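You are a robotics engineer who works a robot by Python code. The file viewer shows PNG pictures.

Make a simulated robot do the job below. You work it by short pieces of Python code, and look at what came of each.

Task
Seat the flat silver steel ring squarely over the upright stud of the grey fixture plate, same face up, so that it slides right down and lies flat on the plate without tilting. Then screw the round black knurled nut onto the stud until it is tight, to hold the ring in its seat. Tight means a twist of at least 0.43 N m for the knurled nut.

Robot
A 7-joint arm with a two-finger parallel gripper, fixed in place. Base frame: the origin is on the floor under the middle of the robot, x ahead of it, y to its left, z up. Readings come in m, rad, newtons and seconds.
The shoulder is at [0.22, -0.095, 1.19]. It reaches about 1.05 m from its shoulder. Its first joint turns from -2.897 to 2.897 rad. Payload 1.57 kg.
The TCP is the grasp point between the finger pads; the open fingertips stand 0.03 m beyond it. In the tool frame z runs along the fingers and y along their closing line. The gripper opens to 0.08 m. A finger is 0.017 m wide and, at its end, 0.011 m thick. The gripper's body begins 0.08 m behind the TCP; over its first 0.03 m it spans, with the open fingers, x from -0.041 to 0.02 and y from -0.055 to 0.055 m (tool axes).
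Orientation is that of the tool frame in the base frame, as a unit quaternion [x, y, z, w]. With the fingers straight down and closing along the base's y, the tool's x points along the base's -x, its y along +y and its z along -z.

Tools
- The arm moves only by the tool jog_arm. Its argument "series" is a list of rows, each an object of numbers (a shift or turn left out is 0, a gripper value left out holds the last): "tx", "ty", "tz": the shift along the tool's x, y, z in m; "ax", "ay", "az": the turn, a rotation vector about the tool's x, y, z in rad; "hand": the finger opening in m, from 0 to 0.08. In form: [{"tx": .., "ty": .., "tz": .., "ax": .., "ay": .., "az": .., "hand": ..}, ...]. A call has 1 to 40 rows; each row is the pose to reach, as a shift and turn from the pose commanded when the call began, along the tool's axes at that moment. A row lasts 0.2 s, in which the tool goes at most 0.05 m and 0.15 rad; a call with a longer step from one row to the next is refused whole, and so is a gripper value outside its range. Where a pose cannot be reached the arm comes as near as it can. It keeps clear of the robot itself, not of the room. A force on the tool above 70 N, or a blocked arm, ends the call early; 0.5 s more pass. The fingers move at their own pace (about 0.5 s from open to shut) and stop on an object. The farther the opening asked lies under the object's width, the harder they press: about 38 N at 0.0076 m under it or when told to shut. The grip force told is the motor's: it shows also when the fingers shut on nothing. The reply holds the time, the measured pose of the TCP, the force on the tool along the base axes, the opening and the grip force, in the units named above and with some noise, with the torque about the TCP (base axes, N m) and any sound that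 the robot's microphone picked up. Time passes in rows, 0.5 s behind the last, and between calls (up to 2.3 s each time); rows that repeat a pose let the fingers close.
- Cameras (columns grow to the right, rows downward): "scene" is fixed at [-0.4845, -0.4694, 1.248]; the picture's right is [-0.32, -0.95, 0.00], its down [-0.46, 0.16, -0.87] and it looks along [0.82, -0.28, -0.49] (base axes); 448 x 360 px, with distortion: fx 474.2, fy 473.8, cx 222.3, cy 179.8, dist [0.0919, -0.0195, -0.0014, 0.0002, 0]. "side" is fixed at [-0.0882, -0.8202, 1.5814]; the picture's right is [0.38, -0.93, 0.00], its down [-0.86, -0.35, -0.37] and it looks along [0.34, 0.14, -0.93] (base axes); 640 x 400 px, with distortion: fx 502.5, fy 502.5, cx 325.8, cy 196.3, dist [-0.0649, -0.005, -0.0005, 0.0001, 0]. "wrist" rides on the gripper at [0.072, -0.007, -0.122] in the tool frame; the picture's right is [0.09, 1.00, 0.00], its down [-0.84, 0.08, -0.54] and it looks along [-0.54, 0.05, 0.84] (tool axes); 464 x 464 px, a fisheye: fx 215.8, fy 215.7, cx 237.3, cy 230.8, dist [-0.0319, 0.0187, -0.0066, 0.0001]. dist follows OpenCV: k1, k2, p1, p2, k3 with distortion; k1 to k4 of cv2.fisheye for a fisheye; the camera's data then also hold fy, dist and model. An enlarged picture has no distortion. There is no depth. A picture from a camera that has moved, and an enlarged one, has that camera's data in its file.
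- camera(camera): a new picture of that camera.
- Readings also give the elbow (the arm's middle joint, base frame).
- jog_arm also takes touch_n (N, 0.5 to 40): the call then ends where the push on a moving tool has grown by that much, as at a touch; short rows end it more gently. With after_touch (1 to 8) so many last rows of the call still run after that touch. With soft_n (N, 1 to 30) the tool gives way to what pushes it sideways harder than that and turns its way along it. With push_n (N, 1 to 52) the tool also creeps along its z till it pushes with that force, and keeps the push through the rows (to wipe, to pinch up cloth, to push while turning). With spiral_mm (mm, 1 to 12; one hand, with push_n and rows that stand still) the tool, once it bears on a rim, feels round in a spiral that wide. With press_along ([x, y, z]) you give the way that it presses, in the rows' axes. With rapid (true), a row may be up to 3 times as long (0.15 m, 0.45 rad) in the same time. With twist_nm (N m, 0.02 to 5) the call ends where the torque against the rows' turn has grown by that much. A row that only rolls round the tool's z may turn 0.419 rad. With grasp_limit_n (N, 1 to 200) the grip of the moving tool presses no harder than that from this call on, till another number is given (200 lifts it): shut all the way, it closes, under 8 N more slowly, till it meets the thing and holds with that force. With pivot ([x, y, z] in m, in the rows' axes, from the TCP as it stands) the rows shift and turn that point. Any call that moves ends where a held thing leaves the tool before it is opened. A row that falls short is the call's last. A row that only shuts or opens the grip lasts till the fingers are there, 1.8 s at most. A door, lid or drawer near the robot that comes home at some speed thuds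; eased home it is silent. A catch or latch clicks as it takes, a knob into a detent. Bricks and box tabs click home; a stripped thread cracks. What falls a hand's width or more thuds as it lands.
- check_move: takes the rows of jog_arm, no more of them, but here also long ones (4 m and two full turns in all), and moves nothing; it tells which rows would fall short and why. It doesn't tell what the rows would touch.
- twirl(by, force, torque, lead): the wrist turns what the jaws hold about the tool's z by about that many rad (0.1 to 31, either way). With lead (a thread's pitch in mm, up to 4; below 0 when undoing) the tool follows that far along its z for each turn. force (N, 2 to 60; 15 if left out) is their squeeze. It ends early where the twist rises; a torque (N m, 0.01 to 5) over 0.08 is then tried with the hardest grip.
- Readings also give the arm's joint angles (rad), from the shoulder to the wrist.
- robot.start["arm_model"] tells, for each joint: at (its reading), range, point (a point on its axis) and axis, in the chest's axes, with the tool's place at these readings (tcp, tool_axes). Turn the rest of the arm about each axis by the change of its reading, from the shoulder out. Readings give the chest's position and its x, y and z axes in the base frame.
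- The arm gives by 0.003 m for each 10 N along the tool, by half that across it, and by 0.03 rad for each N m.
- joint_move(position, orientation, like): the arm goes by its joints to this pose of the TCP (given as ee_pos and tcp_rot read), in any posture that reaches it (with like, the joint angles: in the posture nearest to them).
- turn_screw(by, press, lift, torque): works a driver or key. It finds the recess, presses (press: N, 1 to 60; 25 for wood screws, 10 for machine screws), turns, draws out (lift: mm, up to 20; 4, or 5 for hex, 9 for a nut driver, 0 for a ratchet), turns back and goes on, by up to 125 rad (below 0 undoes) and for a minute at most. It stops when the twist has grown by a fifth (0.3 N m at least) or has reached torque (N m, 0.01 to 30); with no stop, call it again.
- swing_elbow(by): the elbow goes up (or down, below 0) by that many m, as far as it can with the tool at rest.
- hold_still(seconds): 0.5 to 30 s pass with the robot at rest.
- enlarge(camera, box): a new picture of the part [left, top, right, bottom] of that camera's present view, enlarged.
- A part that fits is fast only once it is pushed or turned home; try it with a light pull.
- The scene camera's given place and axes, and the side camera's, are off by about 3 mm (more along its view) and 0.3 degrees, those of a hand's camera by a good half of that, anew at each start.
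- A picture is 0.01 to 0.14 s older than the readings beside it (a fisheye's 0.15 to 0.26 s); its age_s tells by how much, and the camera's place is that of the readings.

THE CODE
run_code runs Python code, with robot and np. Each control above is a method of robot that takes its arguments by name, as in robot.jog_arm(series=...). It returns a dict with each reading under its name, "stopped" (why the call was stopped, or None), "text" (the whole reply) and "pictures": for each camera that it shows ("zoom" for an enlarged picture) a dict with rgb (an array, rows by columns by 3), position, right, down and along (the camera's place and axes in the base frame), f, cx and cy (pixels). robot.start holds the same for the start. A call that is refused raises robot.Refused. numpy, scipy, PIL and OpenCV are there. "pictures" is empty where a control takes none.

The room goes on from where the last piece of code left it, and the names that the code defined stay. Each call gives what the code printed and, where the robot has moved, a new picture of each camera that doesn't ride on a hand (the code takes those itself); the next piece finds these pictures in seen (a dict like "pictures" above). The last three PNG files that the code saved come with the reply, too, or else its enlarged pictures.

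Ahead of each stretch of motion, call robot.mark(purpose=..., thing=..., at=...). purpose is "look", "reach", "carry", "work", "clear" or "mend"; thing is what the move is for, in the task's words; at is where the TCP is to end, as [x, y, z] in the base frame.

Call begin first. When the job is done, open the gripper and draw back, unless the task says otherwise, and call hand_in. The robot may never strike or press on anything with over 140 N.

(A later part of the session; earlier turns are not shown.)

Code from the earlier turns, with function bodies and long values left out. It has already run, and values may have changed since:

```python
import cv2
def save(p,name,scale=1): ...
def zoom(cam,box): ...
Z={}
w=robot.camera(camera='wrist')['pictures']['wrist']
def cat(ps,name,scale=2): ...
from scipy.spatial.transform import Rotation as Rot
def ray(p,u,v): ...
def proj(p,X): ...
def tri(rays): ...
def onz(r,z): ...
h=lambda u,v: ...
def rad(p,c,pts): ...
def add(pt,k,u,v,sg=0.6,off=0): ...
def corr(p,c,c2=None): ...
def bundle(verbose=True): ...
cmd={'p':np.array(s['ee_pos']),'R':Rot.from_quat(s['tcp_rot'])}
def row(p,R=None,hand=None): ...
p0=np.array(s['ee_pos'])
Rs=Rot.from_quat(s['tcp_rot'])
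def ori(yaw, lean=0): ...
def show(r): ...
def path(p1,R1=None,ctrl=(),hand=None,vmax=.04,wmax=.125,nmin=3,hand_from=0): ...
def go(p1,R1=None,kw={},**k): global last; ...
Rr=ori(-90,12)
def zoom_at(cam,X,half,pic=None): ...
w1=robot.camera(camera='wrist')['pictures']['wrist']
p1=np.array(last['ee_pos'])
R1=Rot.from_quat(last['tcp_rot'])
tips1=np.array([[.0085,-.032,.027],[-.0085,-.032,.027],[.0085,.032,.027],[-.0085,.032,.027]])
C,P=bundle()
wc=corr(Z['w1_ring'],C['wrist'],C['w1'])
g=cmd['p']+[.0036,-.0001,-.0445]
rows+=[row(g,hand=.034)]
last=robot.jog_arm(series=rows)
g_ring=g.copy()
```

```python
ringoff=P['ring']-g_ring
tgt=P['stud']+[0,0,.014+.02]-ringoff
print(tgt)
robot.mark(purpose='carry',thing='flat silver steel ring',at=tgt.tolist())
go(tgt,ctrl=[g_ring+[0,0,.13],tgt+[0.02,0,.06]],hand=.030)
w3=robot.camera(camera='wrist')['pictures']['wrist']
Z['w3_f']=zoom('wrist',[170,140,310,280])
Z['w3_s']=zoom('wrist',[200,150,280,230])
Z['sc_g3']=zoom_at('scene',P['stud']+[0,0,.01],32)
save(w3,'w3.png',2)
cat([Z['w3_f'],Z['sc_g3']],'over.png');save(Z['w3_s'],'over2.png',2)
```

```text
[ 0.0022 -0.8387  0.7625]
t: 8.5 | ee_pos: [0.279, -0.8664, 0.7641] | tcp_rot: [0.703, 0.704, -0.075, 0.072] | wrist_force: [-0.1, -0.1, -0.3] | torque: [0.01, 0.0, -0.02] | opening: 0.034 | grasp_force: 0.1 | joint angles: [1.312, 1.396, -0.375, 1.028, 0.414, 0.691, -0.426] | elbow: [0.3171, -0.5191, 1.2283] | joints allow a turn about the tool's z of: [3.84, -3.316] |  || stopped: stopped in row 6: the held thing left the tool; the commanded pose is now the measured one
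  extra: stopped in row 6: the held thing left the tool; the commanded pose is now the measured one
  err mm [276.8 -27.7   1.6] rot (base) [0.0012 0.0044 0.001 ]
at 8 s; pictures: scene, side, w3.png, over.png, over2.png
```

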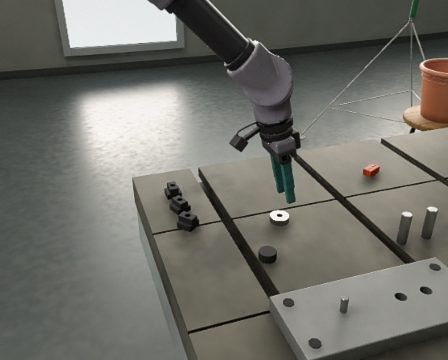

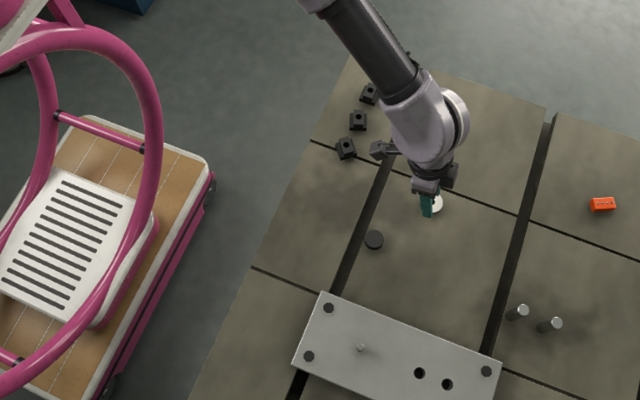

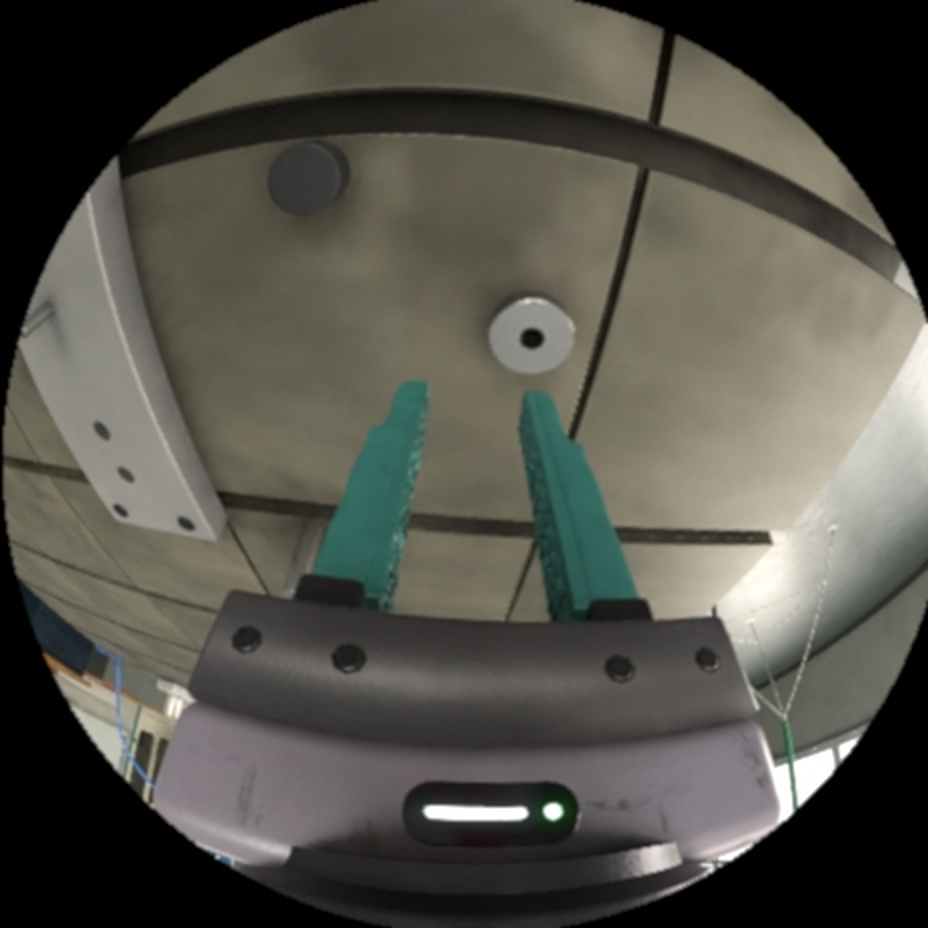

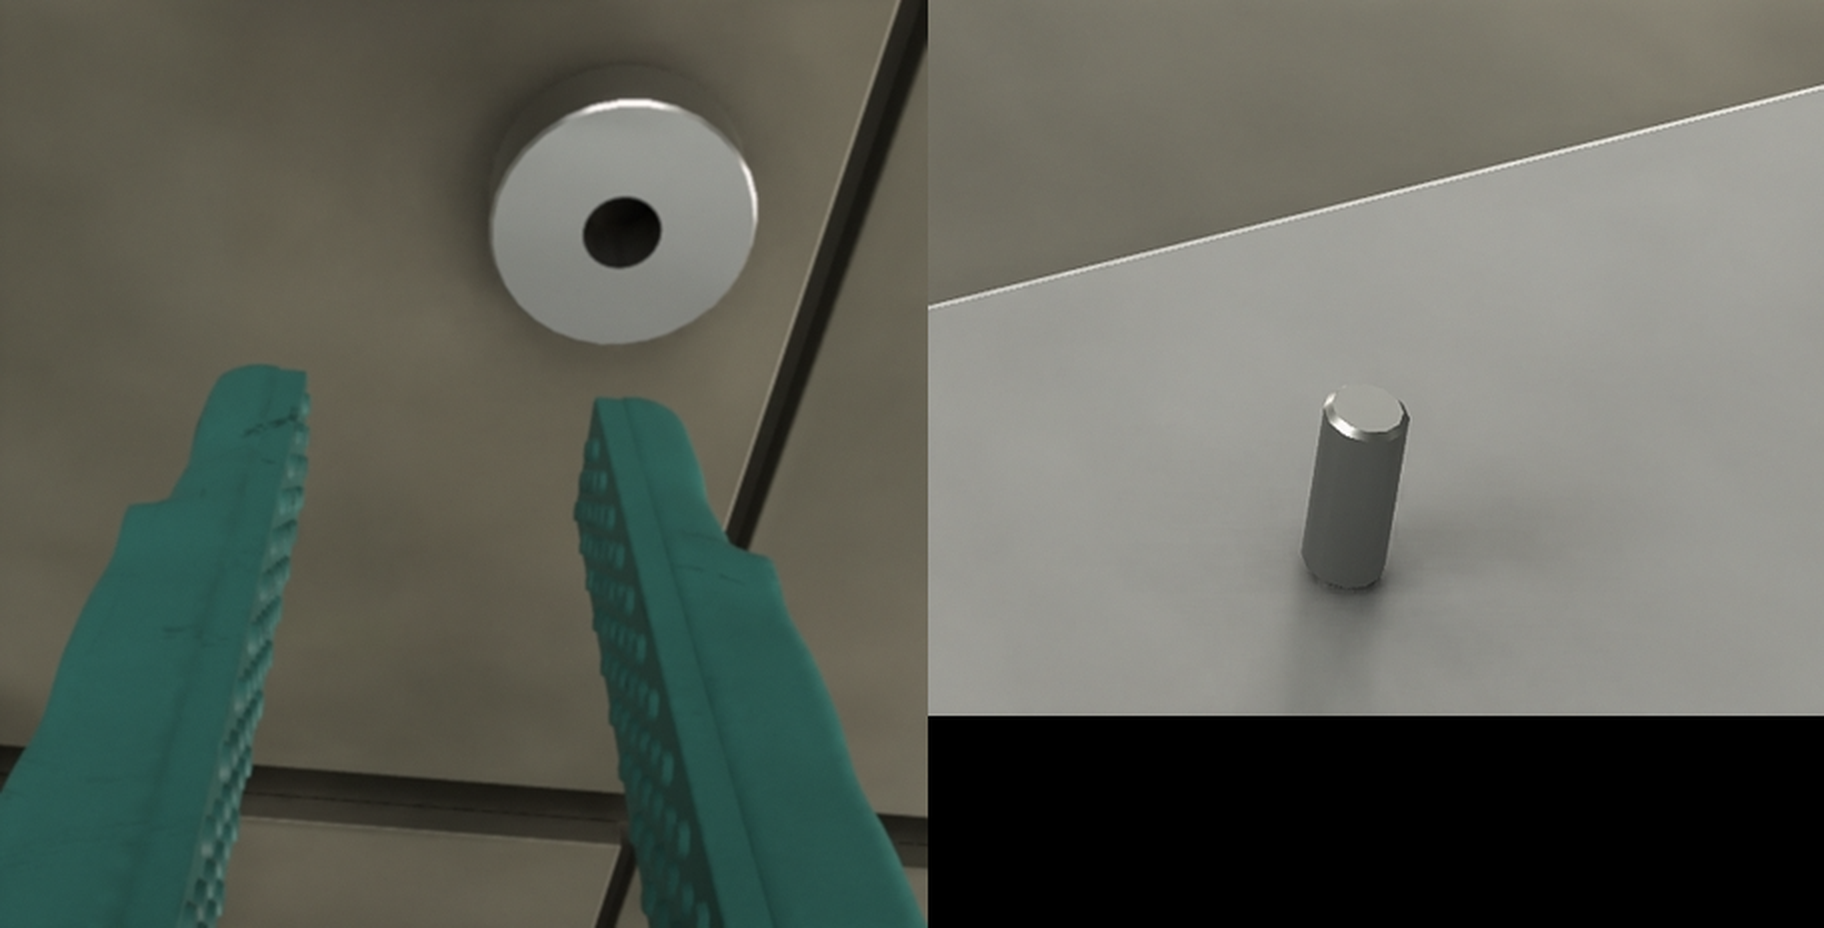

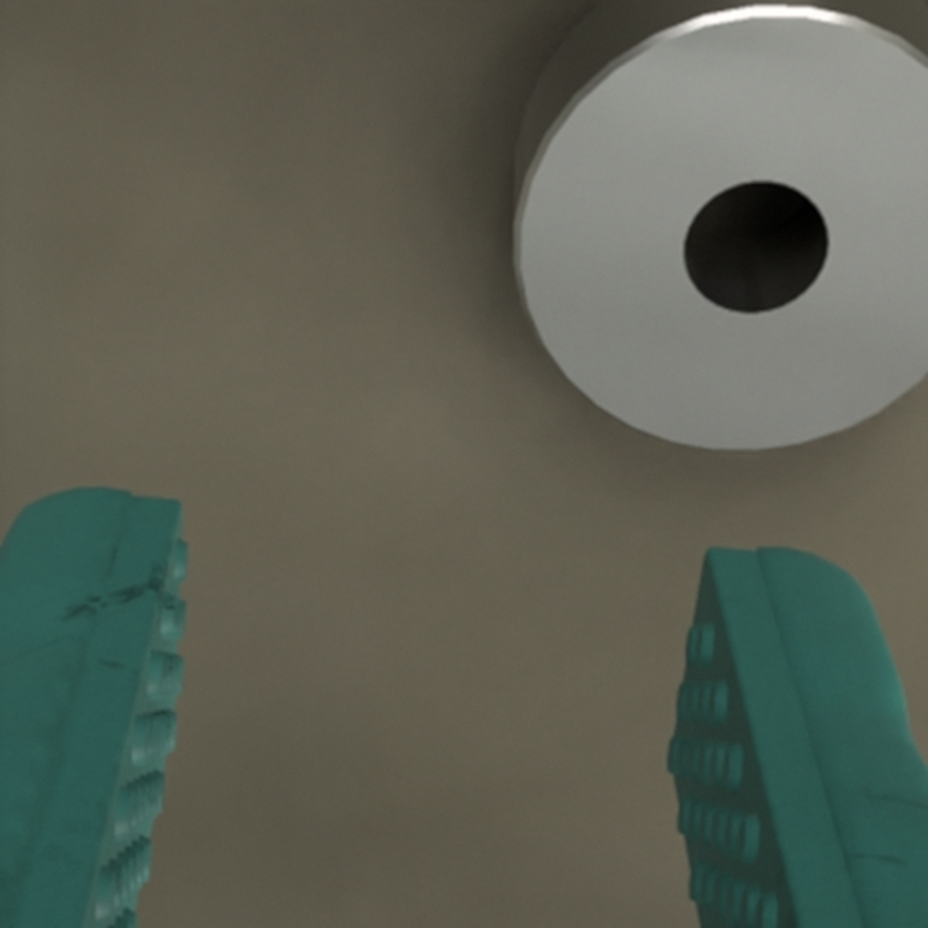

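```python
print(last['text'])
Z['w3_ring']=zoom('wrist',[231,133,301,203])
Z['w3_nut']=zoom('wrist',[125,60,185,120])
Z['w3_f2']=zoom('wrist',[170,140,310,280])
Z['sc_r2']=zoom('scene',[249,182,309,242]);Z['sd_r2']=zoom('side',[400,170,466,236])
cat([Z['w3_ring'],Z['w3_nut']],'m1.png');cat([Z['sc_r2'],Z['sd_r2']],'m2.png')
a=np.hstack([Z['w1_ring']['rgb'][170:310,182:322],Z['w3_ring']['rgb'][170:310,162:302]]).astype(float)
save({'rgb':np.clip((a/255)**.5*300,0,255).astype(np.uint8)},'m3.png',5)
print(Z['w3_f2']['position'],Z['w3_f']['position'],np.abs(Z['w3_f2']['rgb'].astype(int)-Z['w3_f']['rgb']).mean())
```

```text
t: 8.5
ee_pos: [0.279, -0.8664, 0.7641]
tcp_rot: [0.703, 0.704, -0.075, 0.072]
wrist_force: [-0.1, -0.1, -0.3]
torque: [0.01, 0.0, -0.02]
opening: 0.034
grasp_force: 0.1
joint angles: [1.312, 1.396, -0.375, 1.028, 0.414, 0.691, -0.426]
elbow: [0.3171, -0.5191, 1.2283]
joints allow a turn about the tool's z of: [3.84, -3.316]
chest position: [0.2219, -0.0022, 1.1891]
chest axes: [[1.0, 0.0005, -0.0006], [-0.0005, 1.0, 0.0022], [0.0006, -0.0022, 1.0]]
stopped in row 6: the held thing left the tool; the commanded pose is now the measured one
[ 0.2727 -0.7712  0.8686] [ 0.2727 -0.7712  0.8686] 2.5198548355132777
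at 8 s; pictures: m1.png, m3.png
```

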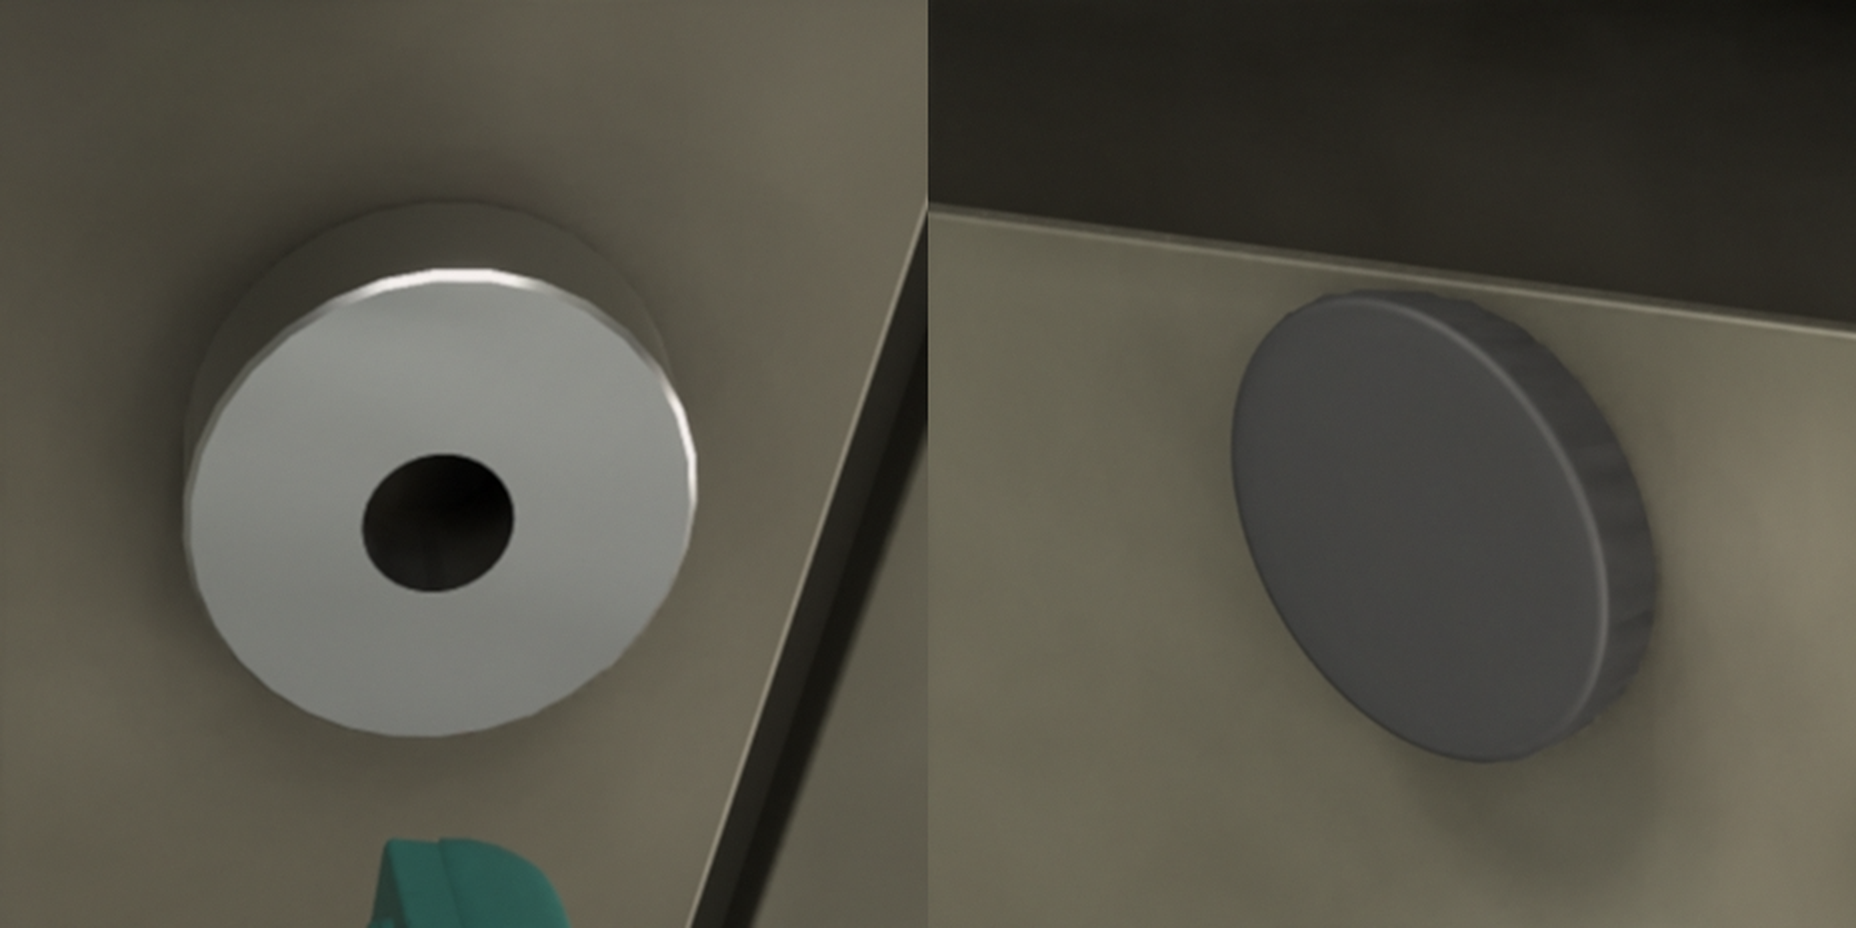

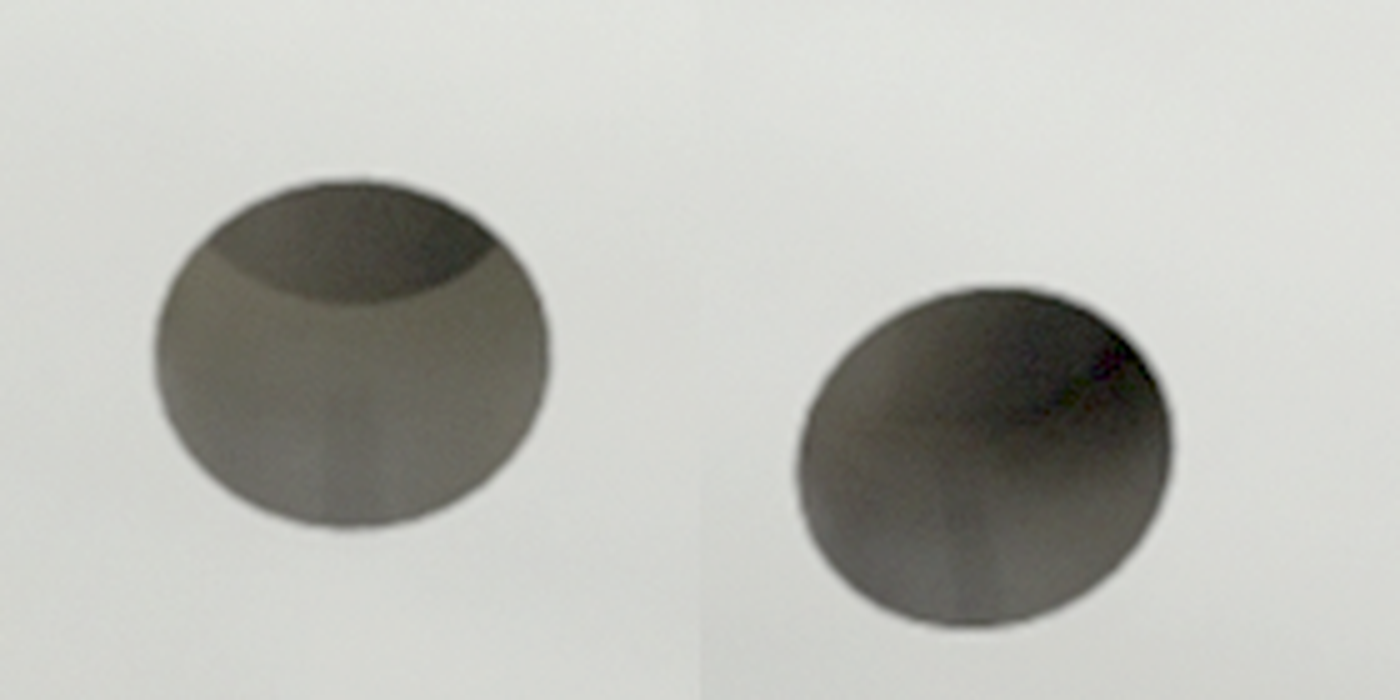

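View /workdir/runs/start0/m2.png

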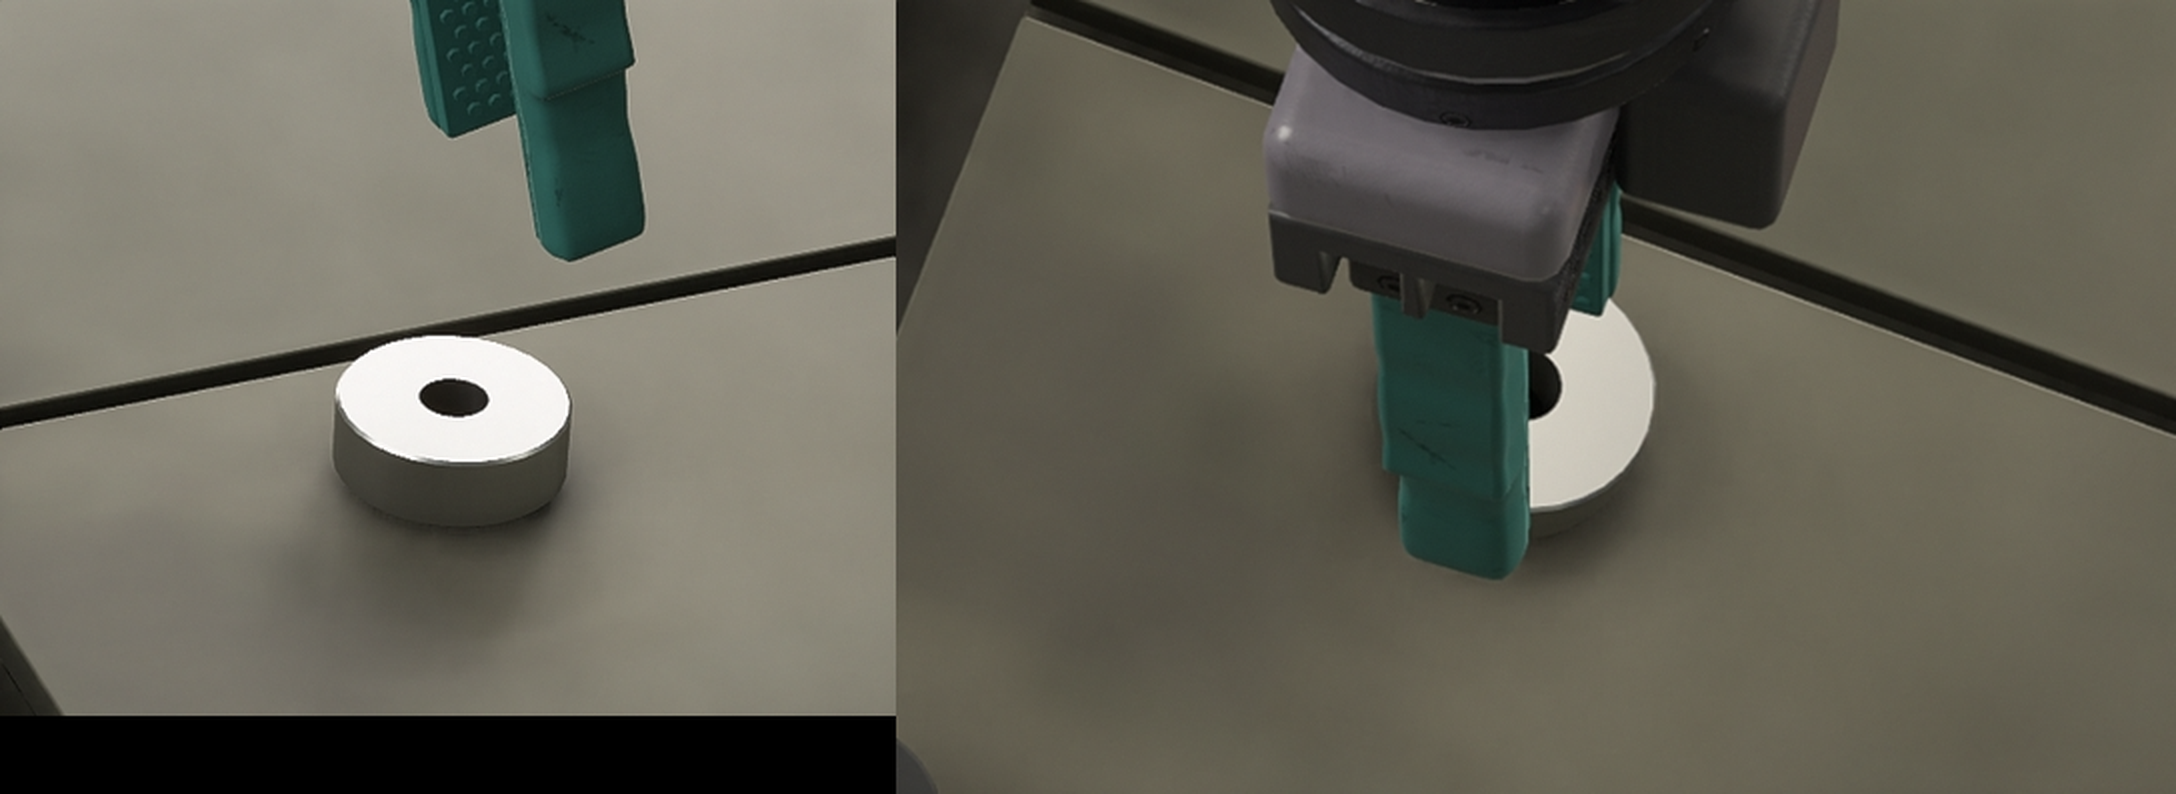

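```python
wc=corr(Z['w3_ring'],C['wrist'],C['w1'])
print(onz(ray(wc,*h(438,523.5)),P['ring'][2]))
wn=corr(Z['w3_nut'],C['wrist'],C['w1'])
print(onz(ray(wn,*h(1418-928,531)),P['nut'][2]),P['nut'])
print(rad(wc,P['ring'],[(438,523.5),(362,528),(514,518),(184,520),(697,480),(425,738)]))
wg=corr(Z['w2_f'],C['wrist'],C['w1'])
print(onz(ray(wg,*h(444,487)),P['ring'][2]),P['ring'])
cmd_save=dict(cmd);cmd['p']=g_ring;cmd['R']=Rr
for r_ in path(tgt,ctrl=[g_ring+[0,0,.13],tgt+[0.02,0,.06]],hand=.030)[:8]: print(g_ring+Rr.apply([r_['tx'],r_['ty'],r_['tz']]),r_['hand'])
cmd.update(cmd_save);print(cmd['p'],cmd['R'].as_quat())
```

```text
[ 0.3073 -0.8775  0.669 ]
[ 0.1916 -0.7971  0.6717] [ 0.2008 -0.799   0.6717]
[np.float64(0.006612518847474661), np.float64(0.00658017238683859), np.float64(0.022192026145272686), np.float64(0.02223092841782086), np.float64(0.021888629175360955)]
[ 0.3371 -0.8806  0.669 ] [ 0.3372 -0.882   0.669 ]
[ 0.3378 -0.8771  0.6892] 0.03
[ 0.3355 -0.8768  0.7033] 0.03
[ 0.3268 -0.8758  0.7236] 0.03
[ 0.3083 -0.8735  0.7451] 0.03
[ 0.2808 -0.8702  0.7639] 0.03
[ 0.2471 -0.8662  0.7786] 0.03
[ 0.2096 -0.8617  0.789 ] 0.03
[ 0.1705 -0.8571  0.7954] 0.03
[ 0.279  -0.8664  0.7641] [ 0.7028  0.7038 -0.075   0.072 ]
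at 8 s; pictures: none, as the robot has not moved
```

```python
r2,e=tri([ray(corr(Z['sc_r2'],C['scene']),*h(454,397.5)),ray(corr(Z['sd_r2'],C['side']),*h(626.5,385))]);print(r2,e)
r2=onz(ray(corr(Z['sd_r2'],C['side']),*h(626.5,385)),P['ring'][2]);print(r2)
print(Z['w2_f']['position']-Z['w1_f']['position'])
pre=r2-ringoff+[0,0,.028]
robot.mark(purpose='mend',thing='flat silver steel ring',at=pre.tolist())
go(pre,Rr,ctrl=[pre+[0,0,.03]],hand=.064,vmax=.02)
Z['w4_f']=zoom('wrist',[170,140,310,280])
Z['w4_nut']=zoom_at('wrist',P['nut'],30)
Z['sc_r4']=zoom('scene',[249,182,309,242])
cat([Z['w4_f'],Z['sc_r4']],'pre2.png');save(Z['w4_nut'],'pre2n.png',2)
```

```text
[ 0.3134 -0.8775  0.6692] [np.float64(0.00014658640482192282), np.float64(0.00014658640482172335)]
[ 0.3134 -0.8776  0.669 ]
[ 0.0042  0.0008 -0.0443]
t: 9.8 | ee_pos: [0.3133, -0.8743, 0.7115] | tcp_rot: [0.702, 0.704, -0.073, 0.074] | wrist_force: [-0.3, -0.1, 0.5] | torque: [0.02, 0.01, -0.01] | opening: 0.0639 | grasp_force: 0.0 | joint angles: [1.285, 1.532, -0.394, 0.86, 0.407, 0.724, -0.344] | elbow: [0.3275, -0.5155, 1.1687] | joints allow a turn about the tool's z of: [3.665, -3.142] |  || stopped: None
  err mm [-0.8 -1.5 -0.6] rot (base) [ 0.0011 -0.0011  0.003 ]
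at 10 s; pictures: scene, side, pre2.png, pre2n.png
```

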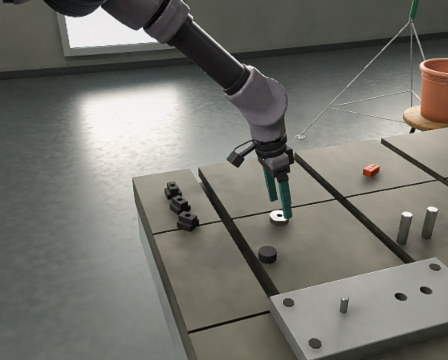

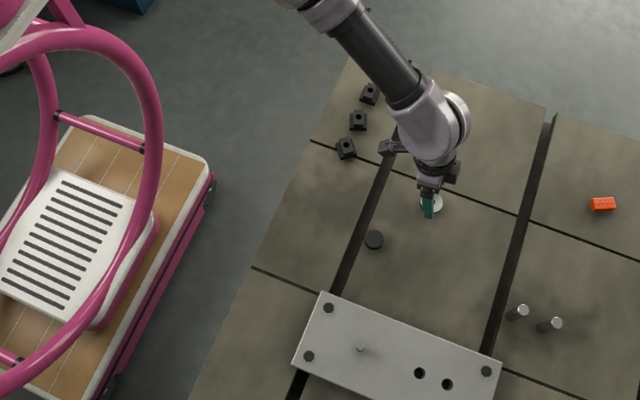

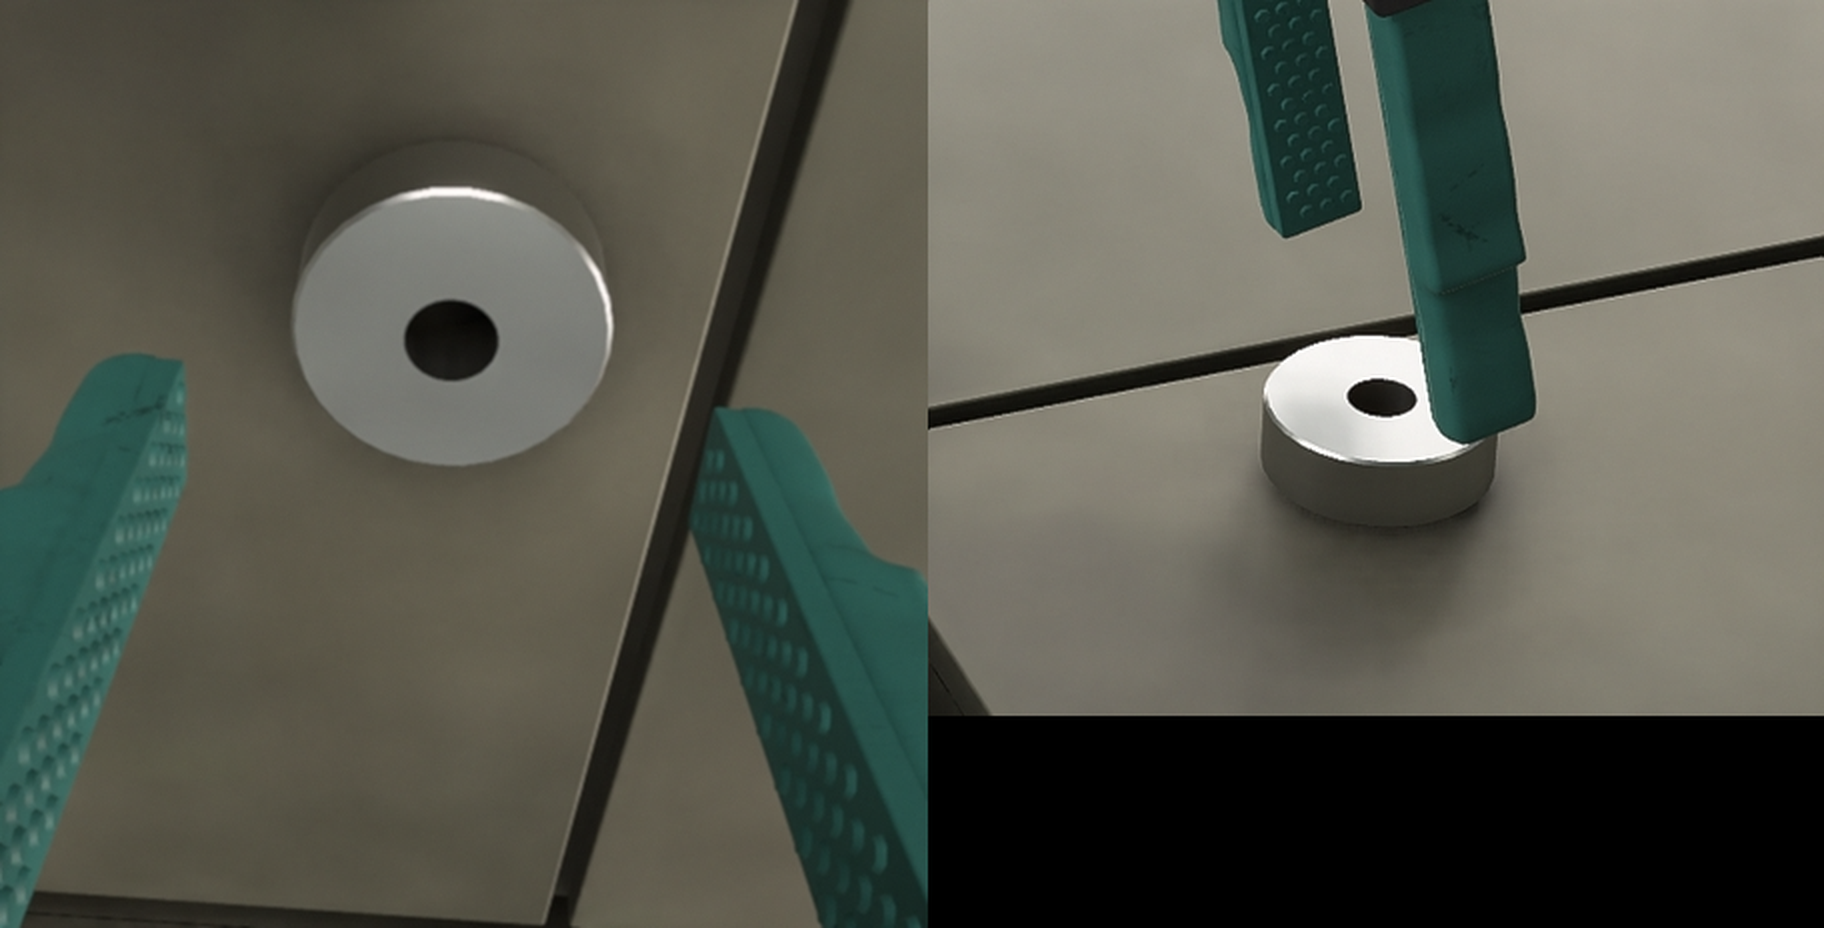

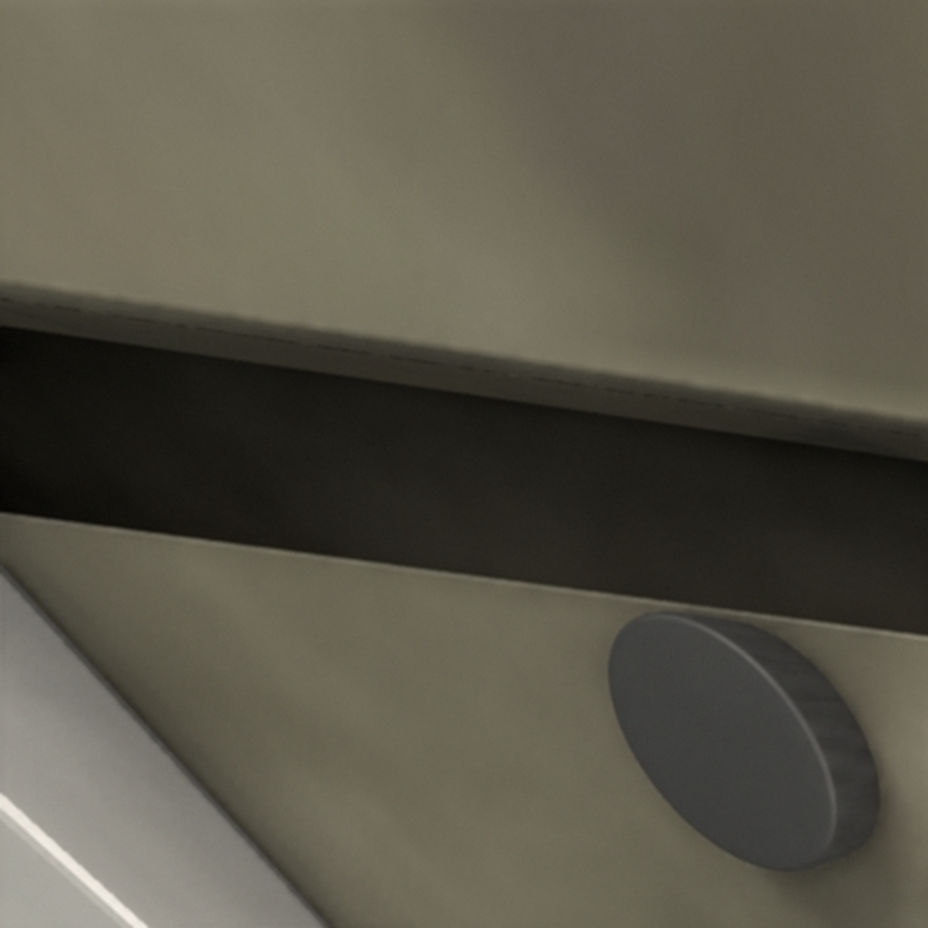

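```python
add('ring2','sc_r2',454,397.5);add('ring2','sd_r2',626.5,385,1.5);add('ring2','w4_f',451.5,340.5)
add('nut','w4_nut',723,742,2)
add('kRn','w4_f',715,408.5,1);add('kRn','sc_r4',357,238,1)
add('kRf','w4_f',690,524,1);add('kRf','sc_r4',434,209,1)
C,P=bundle()
print((P['kRn']+P['kRf'])/2-[.0325,0,0], P['ring2'])
```

```text
chi2 36.80256544206441 dof 52
scene [ 0.0012 -0.0012  0.001   0.0081  0.0008  0.0031]
side [-0.0014 -0.001  -0.0003 -0.0005 -0.0018 -0.0001]
wrist [-0.0005  0.0008  0.0036 -0.0009 -0.0001 -0.0017]
w0 [ 0.0001  0.0001  0.0001 -0.0006 -0.0004  0.0009]
w1 [-0.0002  0.      0.0002 -0.      0.0002 -0.0011]
w4 [ 0.0001  0.     -0.0001  0.0001  0.0002 -0.0008]
b1 [ 0.0462 -0.7678  0.6858] [0.0007 0.0007 0.0016]
b2 [-0.0435 -0.7675  0.6858] [0.0008 0.0008 0.0016]
b3 [ 0.0456 -1.0588  0.6858] [0.0009 0.0013 0.0016]
fLn [ 0.2621 -0.5147  0.9716] [0.0008 0.0007 0.0015]
fRf [ 0.2781 -0.4336  0.9722] [0.0015 0.0013 0.0027]
fRn [ 0.2626 -0.433   0.9713] [0.0009 0.0008 0.0016]
gRf [ 0.366 -0.891  0.705] [0.0009 0.0011 0.0017]
gRn [ 0.3657 -0.8749  0.702 ] [0.0009 0.0011 0.0018]
h1 [ 0.0011 -0.9531  0.6837] [0.0008 0.0011 0.0016]
h2 [ 0.0009 -1.0029  0.6839] [0.0009 0.0012 0.0016]
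kRf [ 0.3445 -0.8867  0.6911] [0.001  0.0012 0.0019]
kRn [ 0.3443 -0.8709  0.6879] [0.001  0.0011 0.0019]
nut [ 0.2009 -0.799   0.6715] [0.0007 0.0007 0.0016]
ring [ 0.3372 -0.882   0.6691] [0.0008 0.001  0.0017]
ring2 [ 0.3126 -0.8768  0.6697] [0.0008 0.001  0.0018]
stud [ 0.0013 -0.8436  0.7133] [0.0007 0.0008 0.0015]
t1 [ 0.3602 -0.6795  0.6828] [0.0008 0.0008 0.0017]
t2 [ 0.43   -0.6798  0.683 ] [0.0009 0.0008 0.0018]
t3 [ 0.4999 -0.6799  0.6831] [0.0011 0.0009 0.0018]
[('nut', 'wrist', 'w1', array([-0.4,  1.8])), ('ring2', 'side', None, array([-1.7,  0.2]))]
[ 0.3119 -0.8788  0.6895] [ 0.3126 -0.8768  0.6697]
at 10 s; pictures: none, as the robot has not moved
```

```python
def camR(p): return np.stack([p['right'],p['down'],p['along']],1)
def to_cam(p,X): return np.linalg.solve(camR(p),X-p['position'])
def from_cam(p,c): return p['position']+camR(p)@c
tip_c=to_cam(Z['w1_f'],(P['gRn']+P['gRf'])/2-[.0325,0,0])
print('tip at first grip',from_cam(Z['w2_f'],tip_c),'now',from_cam(Z['w4_f'],tip_c))
want=np.array([r2[0],r2[1]-.0012,.6577])
g=cmd['p']+want-from_cam(Z['w4_f'],tip_c);print(g)
robot.mark(purpose='mend',thing='flat silver steel ring',at=g.tolist())
rows=path(g,vmax=.011)+[row(g,hand=0.0),row(g,hand=0.0)]
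last=robot.jog_arm(series=rows);show(last)
if not last['stopped']:cmd['p']=g.copy()
g_ring=g.copy()
Z['w5_f']=zoom('wrist',[170,140,310,280])
Z['sc_r5']=zoom('scene',[249,182,309,242])
print('tip',from_cam(Z['w5_f'],tip_c))
cat([Z['w5_f'],Z['sc_r5']],'grip2.png')
```

```text
tip at first grip [ 0.3372 -0.882   0.6591] now [ 0.3121 -0.8805  0.6877]
[ 0.3153 -0.8711  0.6822]
t: 12.4 | ee_pos: [0.3143, -0.874, 0.6814] | tcp_rot: [0.702, 0.704, -0.073, 0.075] | wrist_force: [-0.2, -0.7, 2.5] | mean force: [-0.22, -0.21, 1.55] | torque: [0.03, -0.06, -0.01] | opening: 0.0421 | grasp_force: 38.0 | joint angles: [1.293, 1.6, -0.394, 0.792, 0.407, 0.716, -0.323] | elbow: [0.3245, -0.5149, 1.1387] | joints allow a turn about the tool's z of: [3.665, -3.142] |  || stopped: None
tip [ 0.3144 -0.8757  0.6561]
at 12 s; pictures: scene, side, grip2.png
```

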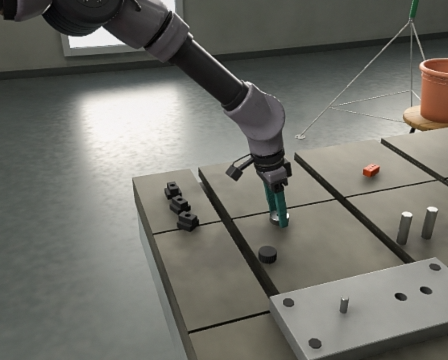

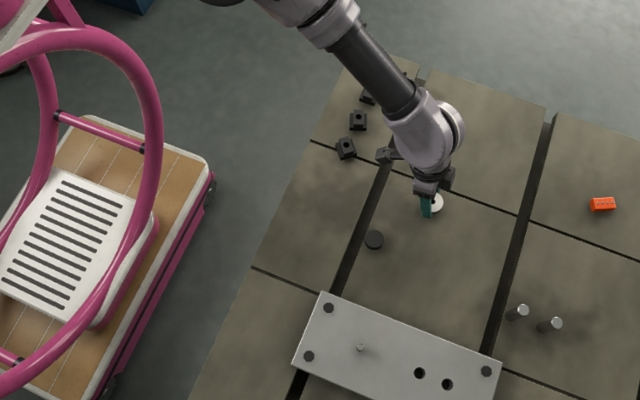

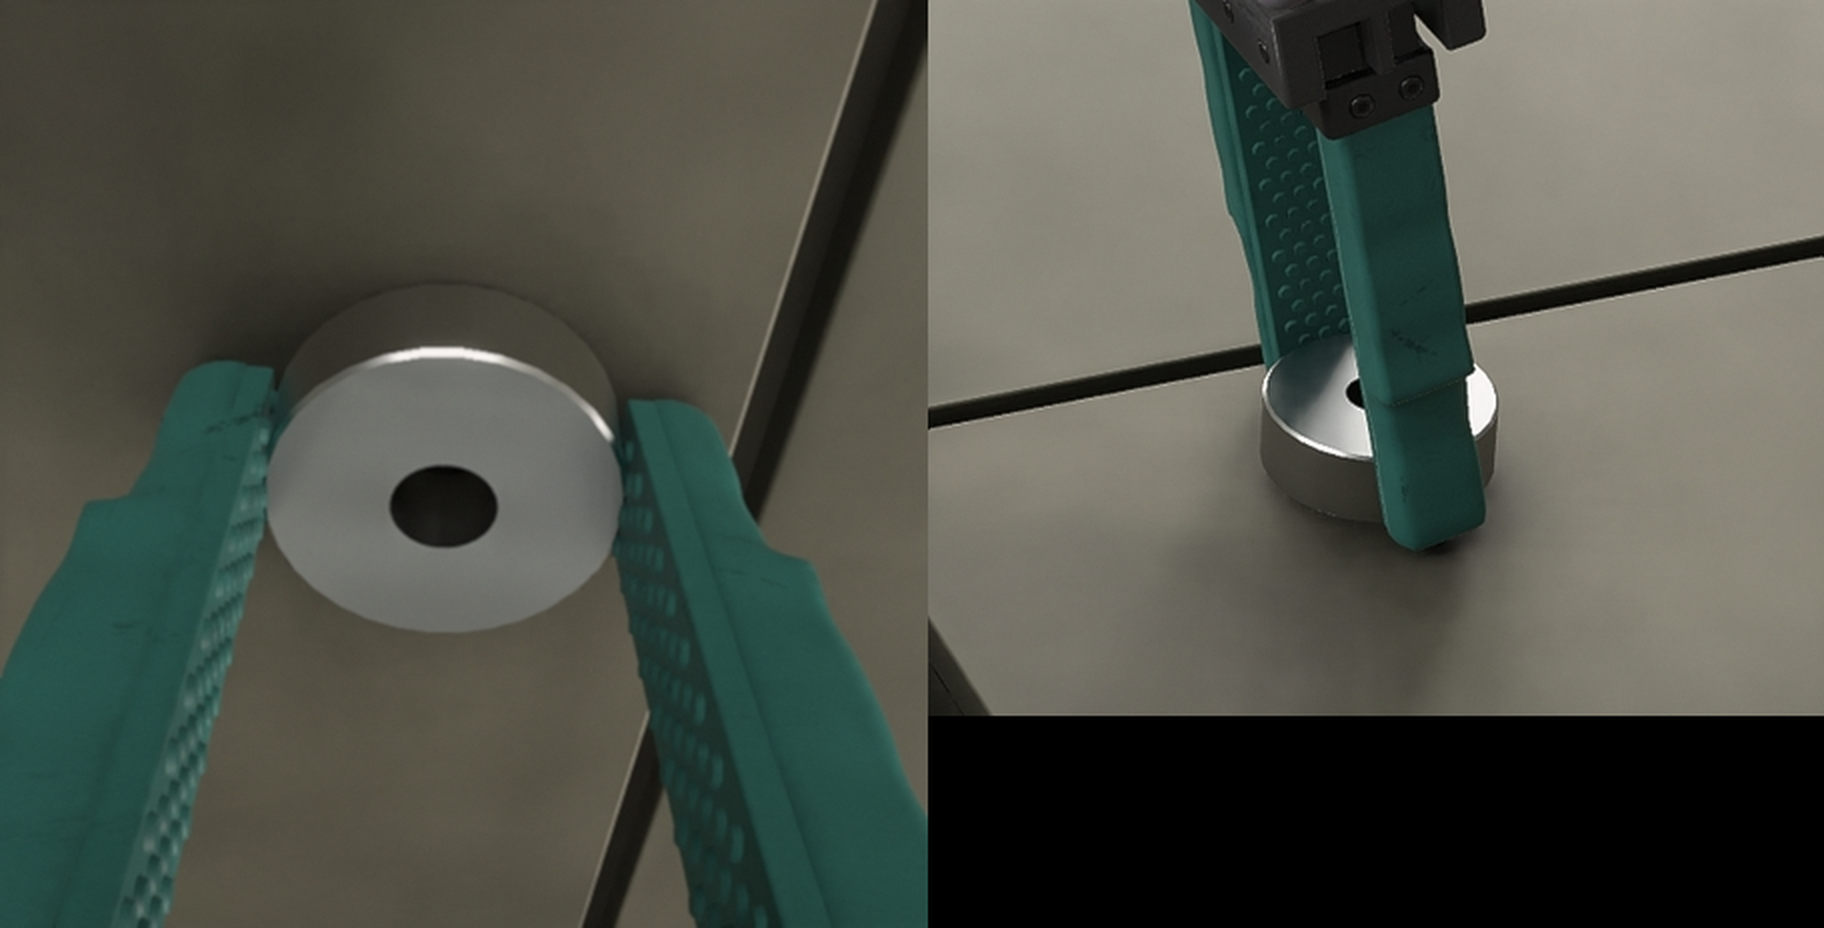

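```python
def hole(p,u,v,r=40,thr=None):
    im=p['rgb'].astype(float).mean(2);u=int(u);v=int(v)
    sub=im[v-r:v+r,u-r:u+r]
    thr=thr or (np.percentile(sub,10)+np.percentile(sub,85))/2
    n,lab,st,ce=cv2.connectedComponentsWithStats((sub<thr).astype(np.uint8))
    i=1+np.argmax(st[1:,4]);return ce[i]+[u-r,v-r],st[i,2:]
print(hole(Z['w5_f'],222,253))
up=g_ring+[-.002,0,.013]
robot.mark(purpose='carry',thing='flat silver steel ring',at=up.tolist())
go(up,vmax=.006)
Z['w6_f']=zoom('wrist',[170,140,310,280]);Z['sc_r6']=zoom('scene',[249,182,309,242])
print(hole(Z['w6_f'],222,253))
cat([Z['w6_f'],Z['sc_r6']],'lift.png')
```

```text
(array([221.3984, 252.7864]), array([  54,   41, 1732], dtype=int32))
t: 13.5 | ee_pos: [0.3124, -0.8719, 0.6947] | tcp_rot: [0.702, 0.704, -0.074, 0.074] | wrist_force: [-0.1, 0.0, -0.4] | torque: [0.0, -0.01, -0.01] | opening: 0.0421 | grasp_force: 38.2 | joint angles: [1.292, 1.567, -0.389, 0.831, 0.407, 0.712, -0.333] | elbow: [0.3234, -0.5158, 1.1518] | joints allow a turn about the tool's z of: [3.665, -3.142] |  || stopped: None
  err mm [-0.9 -0.8 -0.5] rot (base) [-0.0003  0.0003  0.0028]
(array([221.4457, 252.7683]), array([  54,   41, 1748], dtype=int32))
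at 14 s; pictures: scene, side, lift.png
```

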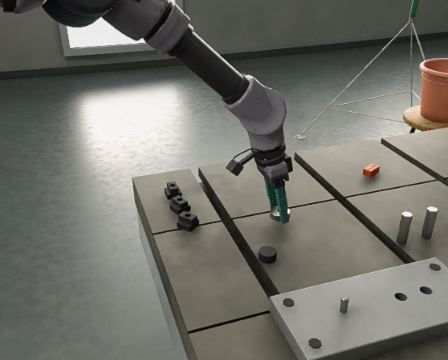

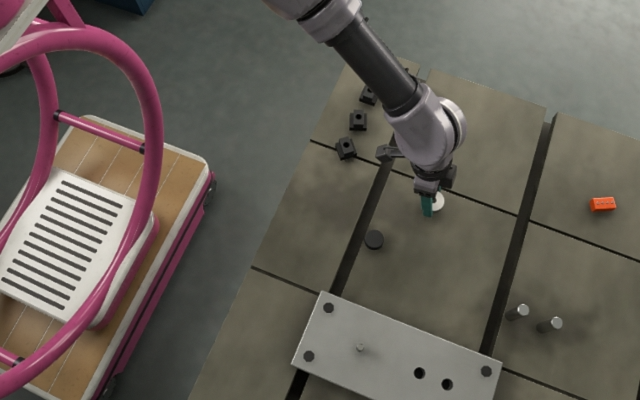

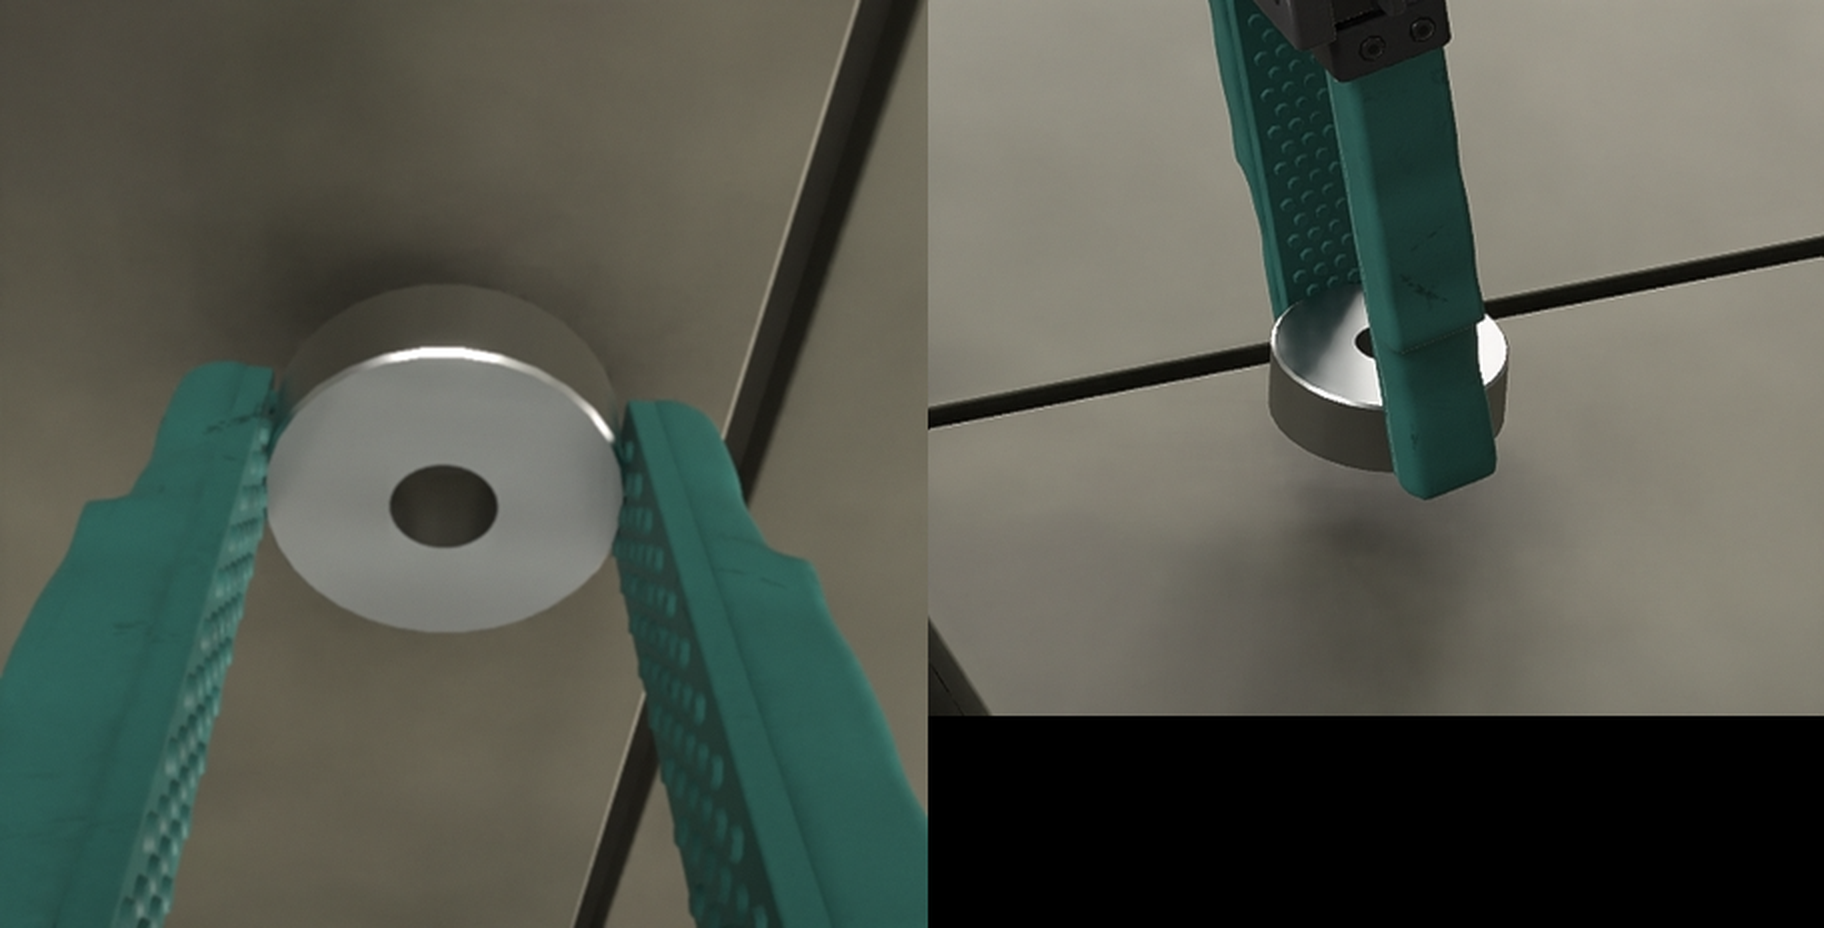

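```python
ringoff=r2+[.001,0,0]-g_ring
tgt=P['stud']+[0,0,.014+.02]-ringoff
print(tgt)
robot.mark(purpose='carry',thing='flat silver steel ring',at=tgt.tolist())
go(tgt,ctrl=[cmd['p']+[-.04,0,.035],tgt+[0.06,0,.02]],vmax=.035)
w7=robot.camera(camera='wrist')['pictures']['wrist']
Z['w7_f']=zoom('wrist',[170,140,310,280])
Z['w7_s']=zoom('wrist',[205,140,275,210])
Z['sc_g7']=zoom_at('scene',P['stud']+[0,0,.01],32)
print(hole(Z['w7_f'],222,253))
save(w7,'w7.png',2)
cat([Z['w7_f'],Z['sc_g7']],'over.png');save(Z['w7_s'],'over2.png',2)
```

```text
[ 0.0023 -0.837   0.7604]
t: 16.8 | ee_pos: [0.0004, -0.8388, 0.7608] | tcp_rot: [0.702, 0.704, -0.074, 0.074] | wrist_force: [0.9, 0.3, -2.1] | torque: [0.01, 0.01, 0.03] | opening: 0.0421 | grasp_force: 37.9 | joint angles: [1.765, 1.388, -0.241, 1.009, 0.337, 0.696, -0.805] | elbow: [0.1271, -0.5166, 1.2307] | joints allow a turn about the tool's z of: [4.189, -2.793] |  || stopped: None
  err mm [-1.9 -1.8  0.4] rot (base) [-0.0003  0.0003  0.0028]
(array([221.4349, 252.9889]), array([  56,   41, 1805], dtype=int32))
at 17 s; pictures: scene, side, w7.png, over.png, over2.png
```

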